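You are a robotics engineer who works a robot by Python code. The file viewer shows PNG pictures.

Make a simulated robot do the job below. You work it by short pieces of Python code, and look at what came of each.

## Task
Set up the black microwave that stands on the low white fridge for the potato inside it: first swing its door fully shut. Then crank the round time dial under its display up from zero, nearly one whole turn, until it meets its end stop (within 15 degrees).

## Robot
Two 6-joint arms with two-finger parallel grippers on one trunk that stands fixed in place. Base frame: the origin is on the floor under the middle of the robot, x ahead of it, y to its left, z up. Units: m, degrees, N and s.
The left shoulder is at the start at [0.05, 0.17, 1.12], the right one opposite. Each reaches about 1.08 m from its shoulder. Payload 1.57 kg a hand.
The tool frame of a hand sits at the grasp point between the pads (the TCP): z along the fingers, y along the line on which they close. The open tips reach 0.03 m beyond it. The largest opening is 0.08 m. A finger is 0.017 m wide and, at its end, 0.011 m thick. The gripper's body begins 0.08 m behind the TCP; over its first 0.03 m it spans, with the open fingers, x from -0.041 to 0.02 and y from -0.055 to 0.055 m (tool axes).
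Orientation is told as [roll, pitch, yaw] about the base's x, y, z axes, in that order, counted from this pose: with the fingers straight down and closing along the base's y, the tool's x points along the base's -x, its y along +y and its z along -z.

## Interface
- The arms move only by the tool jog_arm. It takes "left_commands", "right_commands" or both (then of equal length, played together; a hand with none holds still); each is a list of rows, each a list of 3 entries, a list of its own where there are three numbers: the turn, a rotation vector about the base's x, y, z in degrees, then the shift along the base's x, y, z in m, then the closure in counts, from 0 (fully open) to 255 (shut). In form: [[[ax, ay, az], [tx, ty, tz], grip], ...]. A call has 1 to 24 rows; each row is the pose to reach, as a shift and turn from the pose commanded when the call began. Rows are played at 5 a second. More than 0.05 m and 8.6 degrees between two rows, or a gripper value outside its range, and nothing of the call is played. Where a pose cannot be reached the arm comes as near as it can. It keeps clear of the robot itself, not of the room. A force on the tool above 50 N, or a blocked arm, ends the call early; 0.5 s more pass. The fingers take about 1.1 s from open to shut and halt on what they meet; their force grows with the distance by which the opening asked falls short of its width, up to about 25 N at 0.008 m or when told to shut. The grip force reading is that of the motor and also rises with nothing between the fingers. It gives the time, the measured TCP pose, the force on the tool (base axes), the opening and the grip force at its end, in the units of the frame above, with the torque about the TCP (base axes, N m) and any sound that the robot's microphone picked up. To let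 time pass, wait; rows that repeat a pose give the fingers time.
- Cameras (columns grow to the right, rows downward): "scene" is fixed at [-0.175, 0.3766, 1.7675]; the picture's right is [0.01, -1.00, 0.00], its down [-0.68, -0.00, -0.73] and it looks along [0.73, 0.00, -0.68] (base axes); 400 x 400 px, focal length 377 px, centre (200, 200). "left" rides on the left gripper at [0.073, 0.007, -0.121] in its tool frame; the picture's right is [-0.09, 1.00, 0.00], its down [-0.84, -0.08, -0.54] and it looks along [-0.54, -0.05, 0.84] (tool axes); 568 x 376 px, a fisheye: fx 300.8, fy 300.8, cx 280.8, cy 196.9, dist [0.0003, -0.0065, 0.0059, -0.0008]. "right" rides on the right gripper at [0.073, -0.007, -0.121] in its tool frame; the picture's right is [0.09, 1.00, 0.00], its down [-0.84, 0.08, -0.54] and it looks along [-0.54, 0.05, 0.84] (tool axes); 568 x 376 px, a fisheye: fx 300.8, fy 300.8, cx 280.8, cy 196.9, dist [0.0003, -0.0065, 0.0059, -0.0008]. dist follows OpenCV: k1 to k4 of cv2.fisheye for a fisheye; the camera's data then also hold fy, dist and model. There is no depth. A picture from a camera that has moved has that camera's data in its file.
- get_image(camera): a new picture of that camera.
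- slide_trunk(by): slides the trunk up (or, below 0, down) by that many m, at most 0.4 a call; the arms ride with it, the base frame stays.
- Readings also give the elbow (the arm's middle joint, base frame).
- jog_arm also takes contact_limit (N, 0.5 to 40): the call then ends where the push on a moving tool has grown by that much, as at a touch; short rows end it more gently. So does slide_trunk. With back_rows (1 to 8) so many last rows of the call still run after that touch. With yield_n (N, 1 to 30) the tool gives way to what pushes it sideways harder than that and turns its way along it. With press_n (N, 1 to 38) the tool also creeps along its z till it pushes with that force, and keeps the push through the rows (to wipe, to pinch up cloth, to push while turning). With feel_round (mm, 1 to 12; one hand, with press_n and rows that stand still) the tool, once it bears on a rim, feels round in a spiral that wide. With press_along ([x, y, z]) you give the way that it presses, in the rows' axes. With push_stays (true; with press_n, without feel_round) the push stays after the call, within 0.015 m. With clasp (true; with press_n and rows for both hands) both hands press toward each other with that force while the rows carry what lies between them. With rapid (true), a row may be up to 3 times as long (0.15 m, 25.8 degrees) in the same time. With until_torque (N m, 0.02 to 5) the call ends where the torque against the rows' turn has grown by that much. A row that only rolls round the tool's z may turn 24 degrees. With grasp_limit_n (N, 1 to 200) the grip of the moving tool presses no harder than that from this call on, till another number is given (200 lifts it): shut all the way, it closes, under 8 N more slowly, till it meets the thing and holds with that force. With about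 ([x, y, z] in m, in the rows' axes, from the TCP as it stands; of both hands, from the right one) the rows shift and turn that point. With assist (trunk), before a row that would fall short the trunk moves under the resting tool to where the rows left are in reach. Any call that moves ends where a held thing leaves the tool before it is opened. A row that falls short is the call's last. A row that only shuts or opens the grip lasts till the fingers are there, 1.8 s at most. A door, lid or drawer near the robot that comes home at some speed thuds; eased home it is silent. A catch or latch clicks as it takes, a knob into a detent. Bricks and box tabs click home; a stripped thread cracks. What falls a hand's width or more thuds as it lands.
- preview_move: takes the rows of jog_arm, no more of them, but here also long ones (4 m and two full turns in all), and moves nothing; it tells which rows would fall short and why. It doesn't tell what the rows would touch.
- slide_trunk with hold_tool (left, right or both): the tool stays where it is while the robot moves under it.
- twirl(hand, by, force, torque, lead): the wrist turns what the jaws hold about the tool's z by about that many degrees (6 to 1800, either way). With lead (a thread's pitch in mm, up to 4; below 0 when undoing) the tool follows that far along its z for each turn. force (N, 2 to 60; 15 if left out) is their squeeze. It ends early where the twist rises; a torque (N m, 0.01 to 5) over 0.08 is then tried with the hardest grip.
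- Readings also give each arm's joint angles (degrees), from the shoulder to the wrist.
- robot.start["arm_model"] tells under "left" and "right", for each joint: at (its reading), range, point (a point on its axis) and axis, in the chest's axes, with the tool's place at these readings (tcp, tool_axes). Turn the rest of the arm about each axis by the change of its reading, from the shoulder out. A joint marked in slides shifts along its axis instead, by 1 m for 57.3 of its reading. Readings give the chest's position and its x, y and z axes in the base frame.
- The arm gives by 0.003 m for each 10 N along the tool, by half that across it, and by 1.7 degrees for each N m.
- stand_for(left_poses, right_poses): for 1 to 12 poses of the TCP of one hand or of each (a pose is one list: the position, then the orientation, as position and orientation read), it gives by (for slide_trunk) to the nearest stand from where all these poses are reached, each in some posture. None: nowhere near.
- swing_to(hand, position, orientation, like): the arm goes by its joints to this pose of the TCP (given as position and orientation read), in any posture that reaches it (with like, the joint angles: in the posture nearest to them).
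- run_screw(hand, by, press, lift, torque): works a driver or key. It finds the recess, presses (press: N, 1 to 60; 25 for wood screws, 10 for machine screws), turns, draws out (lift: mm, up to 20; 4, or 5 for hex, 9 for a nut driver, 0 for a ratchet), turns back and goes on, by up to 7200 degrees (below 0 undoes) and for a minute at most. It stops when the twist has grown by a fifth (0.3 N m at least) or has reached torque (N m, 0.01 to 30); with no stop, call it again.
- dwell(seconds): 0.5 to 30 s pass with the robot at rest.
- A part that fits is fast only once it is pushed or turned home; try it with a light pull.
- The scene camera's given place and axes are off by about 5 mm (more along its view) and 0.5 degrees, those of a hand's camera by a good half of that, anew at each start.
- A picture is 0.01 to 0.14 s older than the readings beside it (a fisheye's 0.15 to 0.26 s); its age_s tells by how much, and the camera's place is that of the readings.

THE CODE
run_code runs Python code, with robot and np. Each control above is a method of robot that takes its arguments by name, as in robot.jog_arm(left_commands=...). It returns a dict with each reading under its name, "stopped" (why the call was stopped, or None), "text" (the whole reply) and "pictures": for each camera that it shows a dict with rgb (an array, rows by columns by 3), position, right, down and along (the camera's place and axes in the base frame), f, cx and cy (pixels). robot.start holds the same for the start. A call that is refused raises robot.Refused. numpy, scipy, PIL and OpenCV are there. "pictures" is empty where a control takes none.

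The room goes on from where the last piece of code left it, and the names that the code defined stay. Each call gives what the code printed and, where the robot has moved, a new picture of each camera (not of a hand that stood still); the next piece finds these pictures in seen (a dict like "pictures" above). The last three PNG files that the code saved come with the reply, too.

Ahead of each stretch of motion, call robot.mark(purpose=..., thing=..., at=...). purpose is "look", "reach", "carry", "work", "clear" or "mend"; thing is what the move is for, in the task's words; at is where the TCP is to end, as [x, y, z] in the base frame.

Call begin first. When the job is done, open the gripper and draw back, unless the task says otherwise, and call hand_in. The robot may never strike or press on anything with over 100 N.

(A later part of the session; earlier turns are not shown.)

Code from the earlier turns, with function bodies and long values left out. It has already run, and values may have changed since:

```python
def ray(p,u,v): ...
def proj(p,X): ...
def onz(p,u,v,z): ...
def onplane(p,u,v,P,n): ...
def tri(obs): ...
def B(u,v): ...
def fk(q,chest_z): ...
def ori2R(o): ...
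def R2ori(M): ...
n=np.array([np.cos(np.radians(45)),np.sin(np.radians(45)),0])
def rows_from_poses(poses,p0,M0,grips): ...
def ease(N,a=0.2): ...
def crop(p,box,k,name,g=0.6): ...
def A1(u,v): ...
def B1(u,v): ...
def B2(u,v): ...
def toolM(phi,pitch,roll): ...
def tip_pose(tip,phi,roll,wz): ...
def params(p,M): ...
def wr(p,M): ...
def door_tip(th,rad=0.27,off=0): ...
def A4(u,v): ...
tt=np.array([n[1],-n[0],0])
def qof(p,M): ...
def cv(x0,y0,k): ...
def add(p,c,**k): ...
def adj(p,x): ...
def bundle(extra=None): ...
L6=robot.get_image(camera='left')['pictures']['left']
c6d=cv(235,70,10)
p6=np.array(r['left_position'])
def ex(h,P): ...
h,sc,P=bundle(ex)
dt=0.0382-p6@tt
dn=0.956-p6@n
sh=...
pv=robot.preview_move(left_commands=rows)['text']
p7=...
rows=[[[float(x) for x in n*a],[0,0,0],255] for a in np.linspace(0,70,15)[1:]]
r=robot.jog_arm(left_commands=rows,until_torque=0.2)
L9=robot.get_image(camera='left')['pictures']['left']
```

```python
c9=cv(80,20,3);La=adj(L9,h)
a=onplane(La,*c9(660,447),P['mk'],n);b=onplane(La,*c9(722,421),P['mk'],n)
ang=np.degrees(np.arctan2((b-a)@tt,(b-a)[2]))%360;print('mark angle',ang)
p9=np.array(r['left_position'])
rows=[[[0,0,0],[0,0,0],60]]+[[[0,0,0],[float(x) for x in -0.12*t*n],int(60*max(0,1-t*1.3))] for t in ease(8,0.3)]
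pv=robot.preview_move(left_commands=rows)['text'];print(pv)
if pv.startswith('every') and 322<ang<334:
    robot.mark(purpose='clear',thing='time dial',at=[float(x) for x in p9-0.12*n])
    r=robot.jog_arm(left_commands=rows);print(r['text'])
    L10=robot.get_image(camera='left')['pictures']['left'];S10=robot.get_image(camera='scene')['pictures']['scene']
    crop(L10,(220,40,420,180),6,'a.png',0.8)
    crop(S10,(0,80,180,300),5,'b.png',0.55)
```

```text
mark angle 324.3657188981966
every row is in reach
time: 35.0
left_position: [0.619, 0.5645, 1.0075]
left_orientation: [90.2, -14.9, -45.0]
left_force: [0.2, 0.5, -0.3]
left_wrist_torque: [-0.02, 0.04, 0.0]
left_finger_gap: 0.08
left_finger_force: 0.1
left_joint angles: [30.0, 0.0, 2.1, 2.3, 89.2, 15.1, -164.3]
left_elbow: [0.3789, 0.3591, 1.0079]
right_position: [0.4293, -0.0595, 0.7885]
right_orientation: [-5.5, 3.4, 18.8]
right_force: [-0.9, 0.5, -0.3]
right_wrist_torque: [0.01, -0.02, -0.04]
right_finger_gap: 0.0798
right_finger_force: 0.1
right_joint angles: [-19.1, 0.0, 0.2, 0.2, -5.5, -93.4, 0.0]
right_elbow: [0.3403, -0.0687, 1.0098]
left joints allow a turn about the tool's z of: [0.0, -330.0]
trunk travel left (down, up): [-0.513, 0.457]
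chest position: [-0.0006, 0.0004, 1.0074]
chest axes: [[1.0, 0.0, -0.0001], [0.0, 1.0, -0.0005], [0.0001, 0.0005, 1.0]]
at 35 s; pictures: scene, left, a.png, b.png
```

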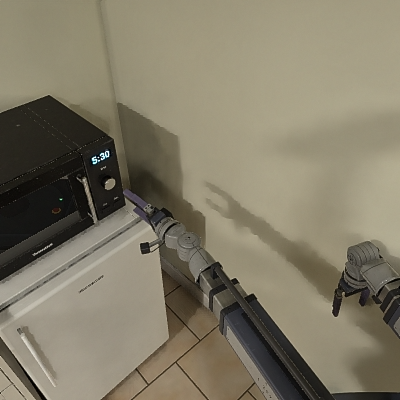

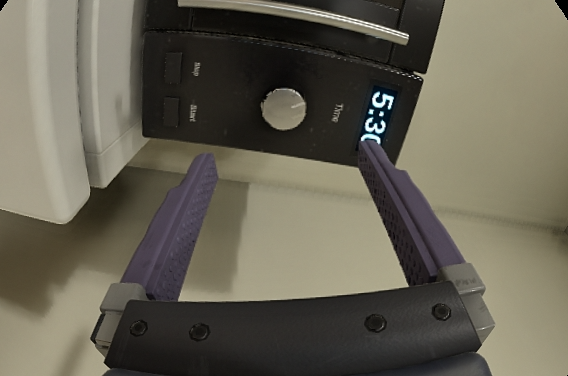

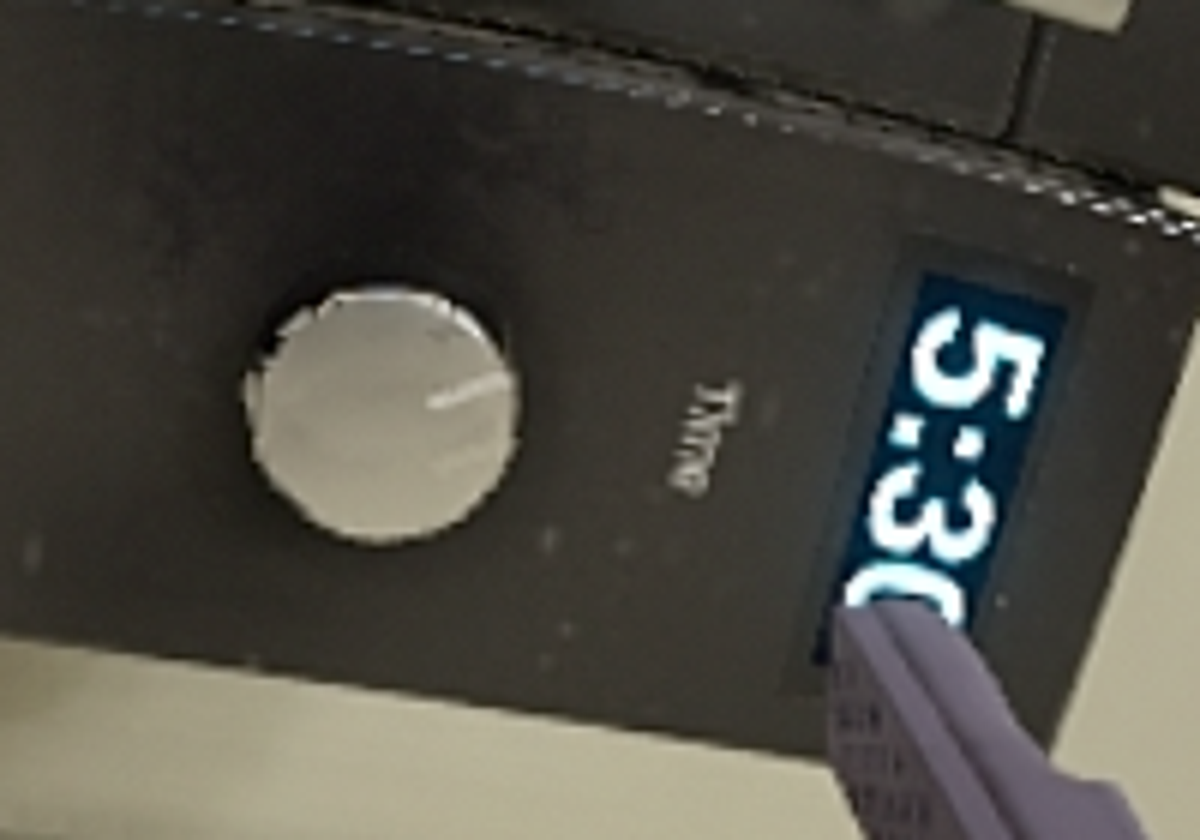

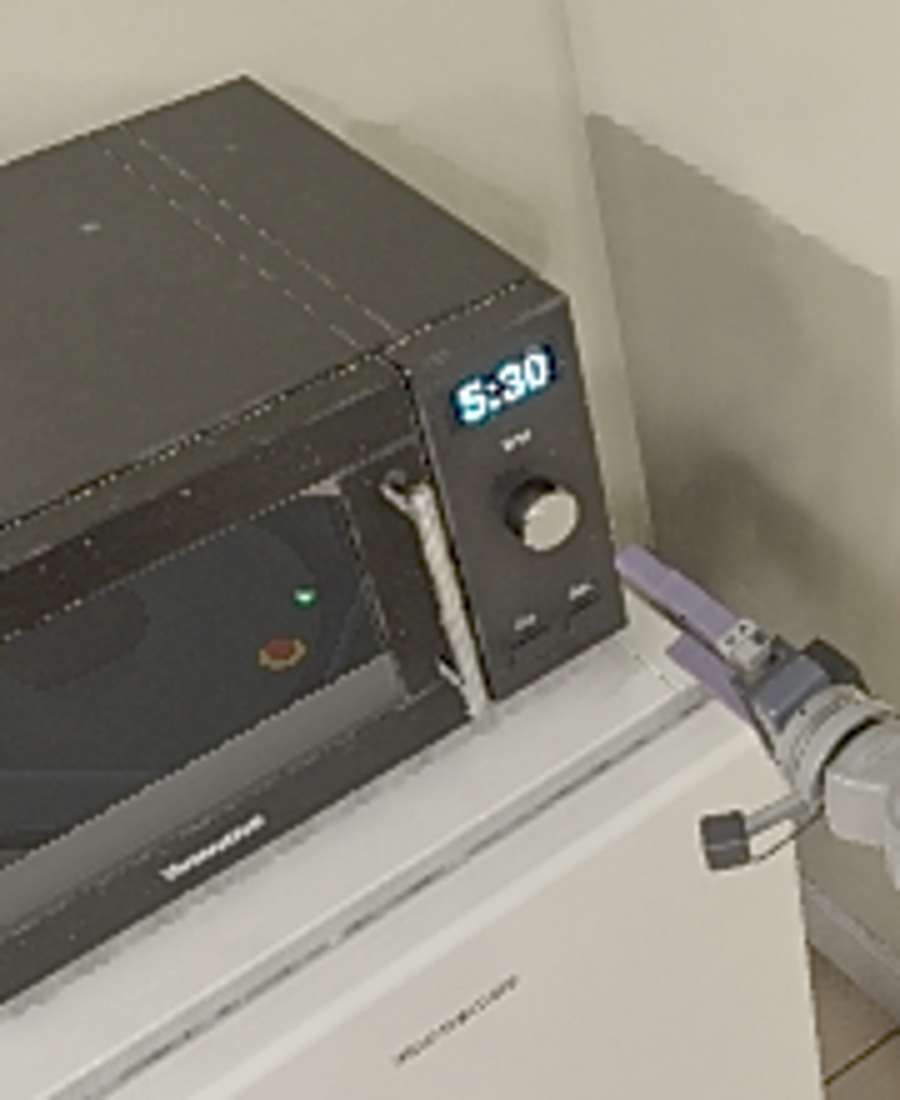

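```python
def mang(L,c,u,v):
    La=adj(L,h);a=onplane(La,*c(*u),P['mk'],n);b=onplane(La,*c(*v),P['mk'],n)
    return np.degrees(np.arctan2((b-a)@tt,(b-a)[2]))%360
print('zero',mang(L6,c6d,(588,465),(745,432)),'now',mang(L10,cv(220,40,6),(428,404),(505,377)))
```

```text
zero 2.8043905929576955 now 329.4100757212479
at 35 s; pictures: none, as the robot has not moved
```

Request:
hand_in()

```text
Handed in.
```

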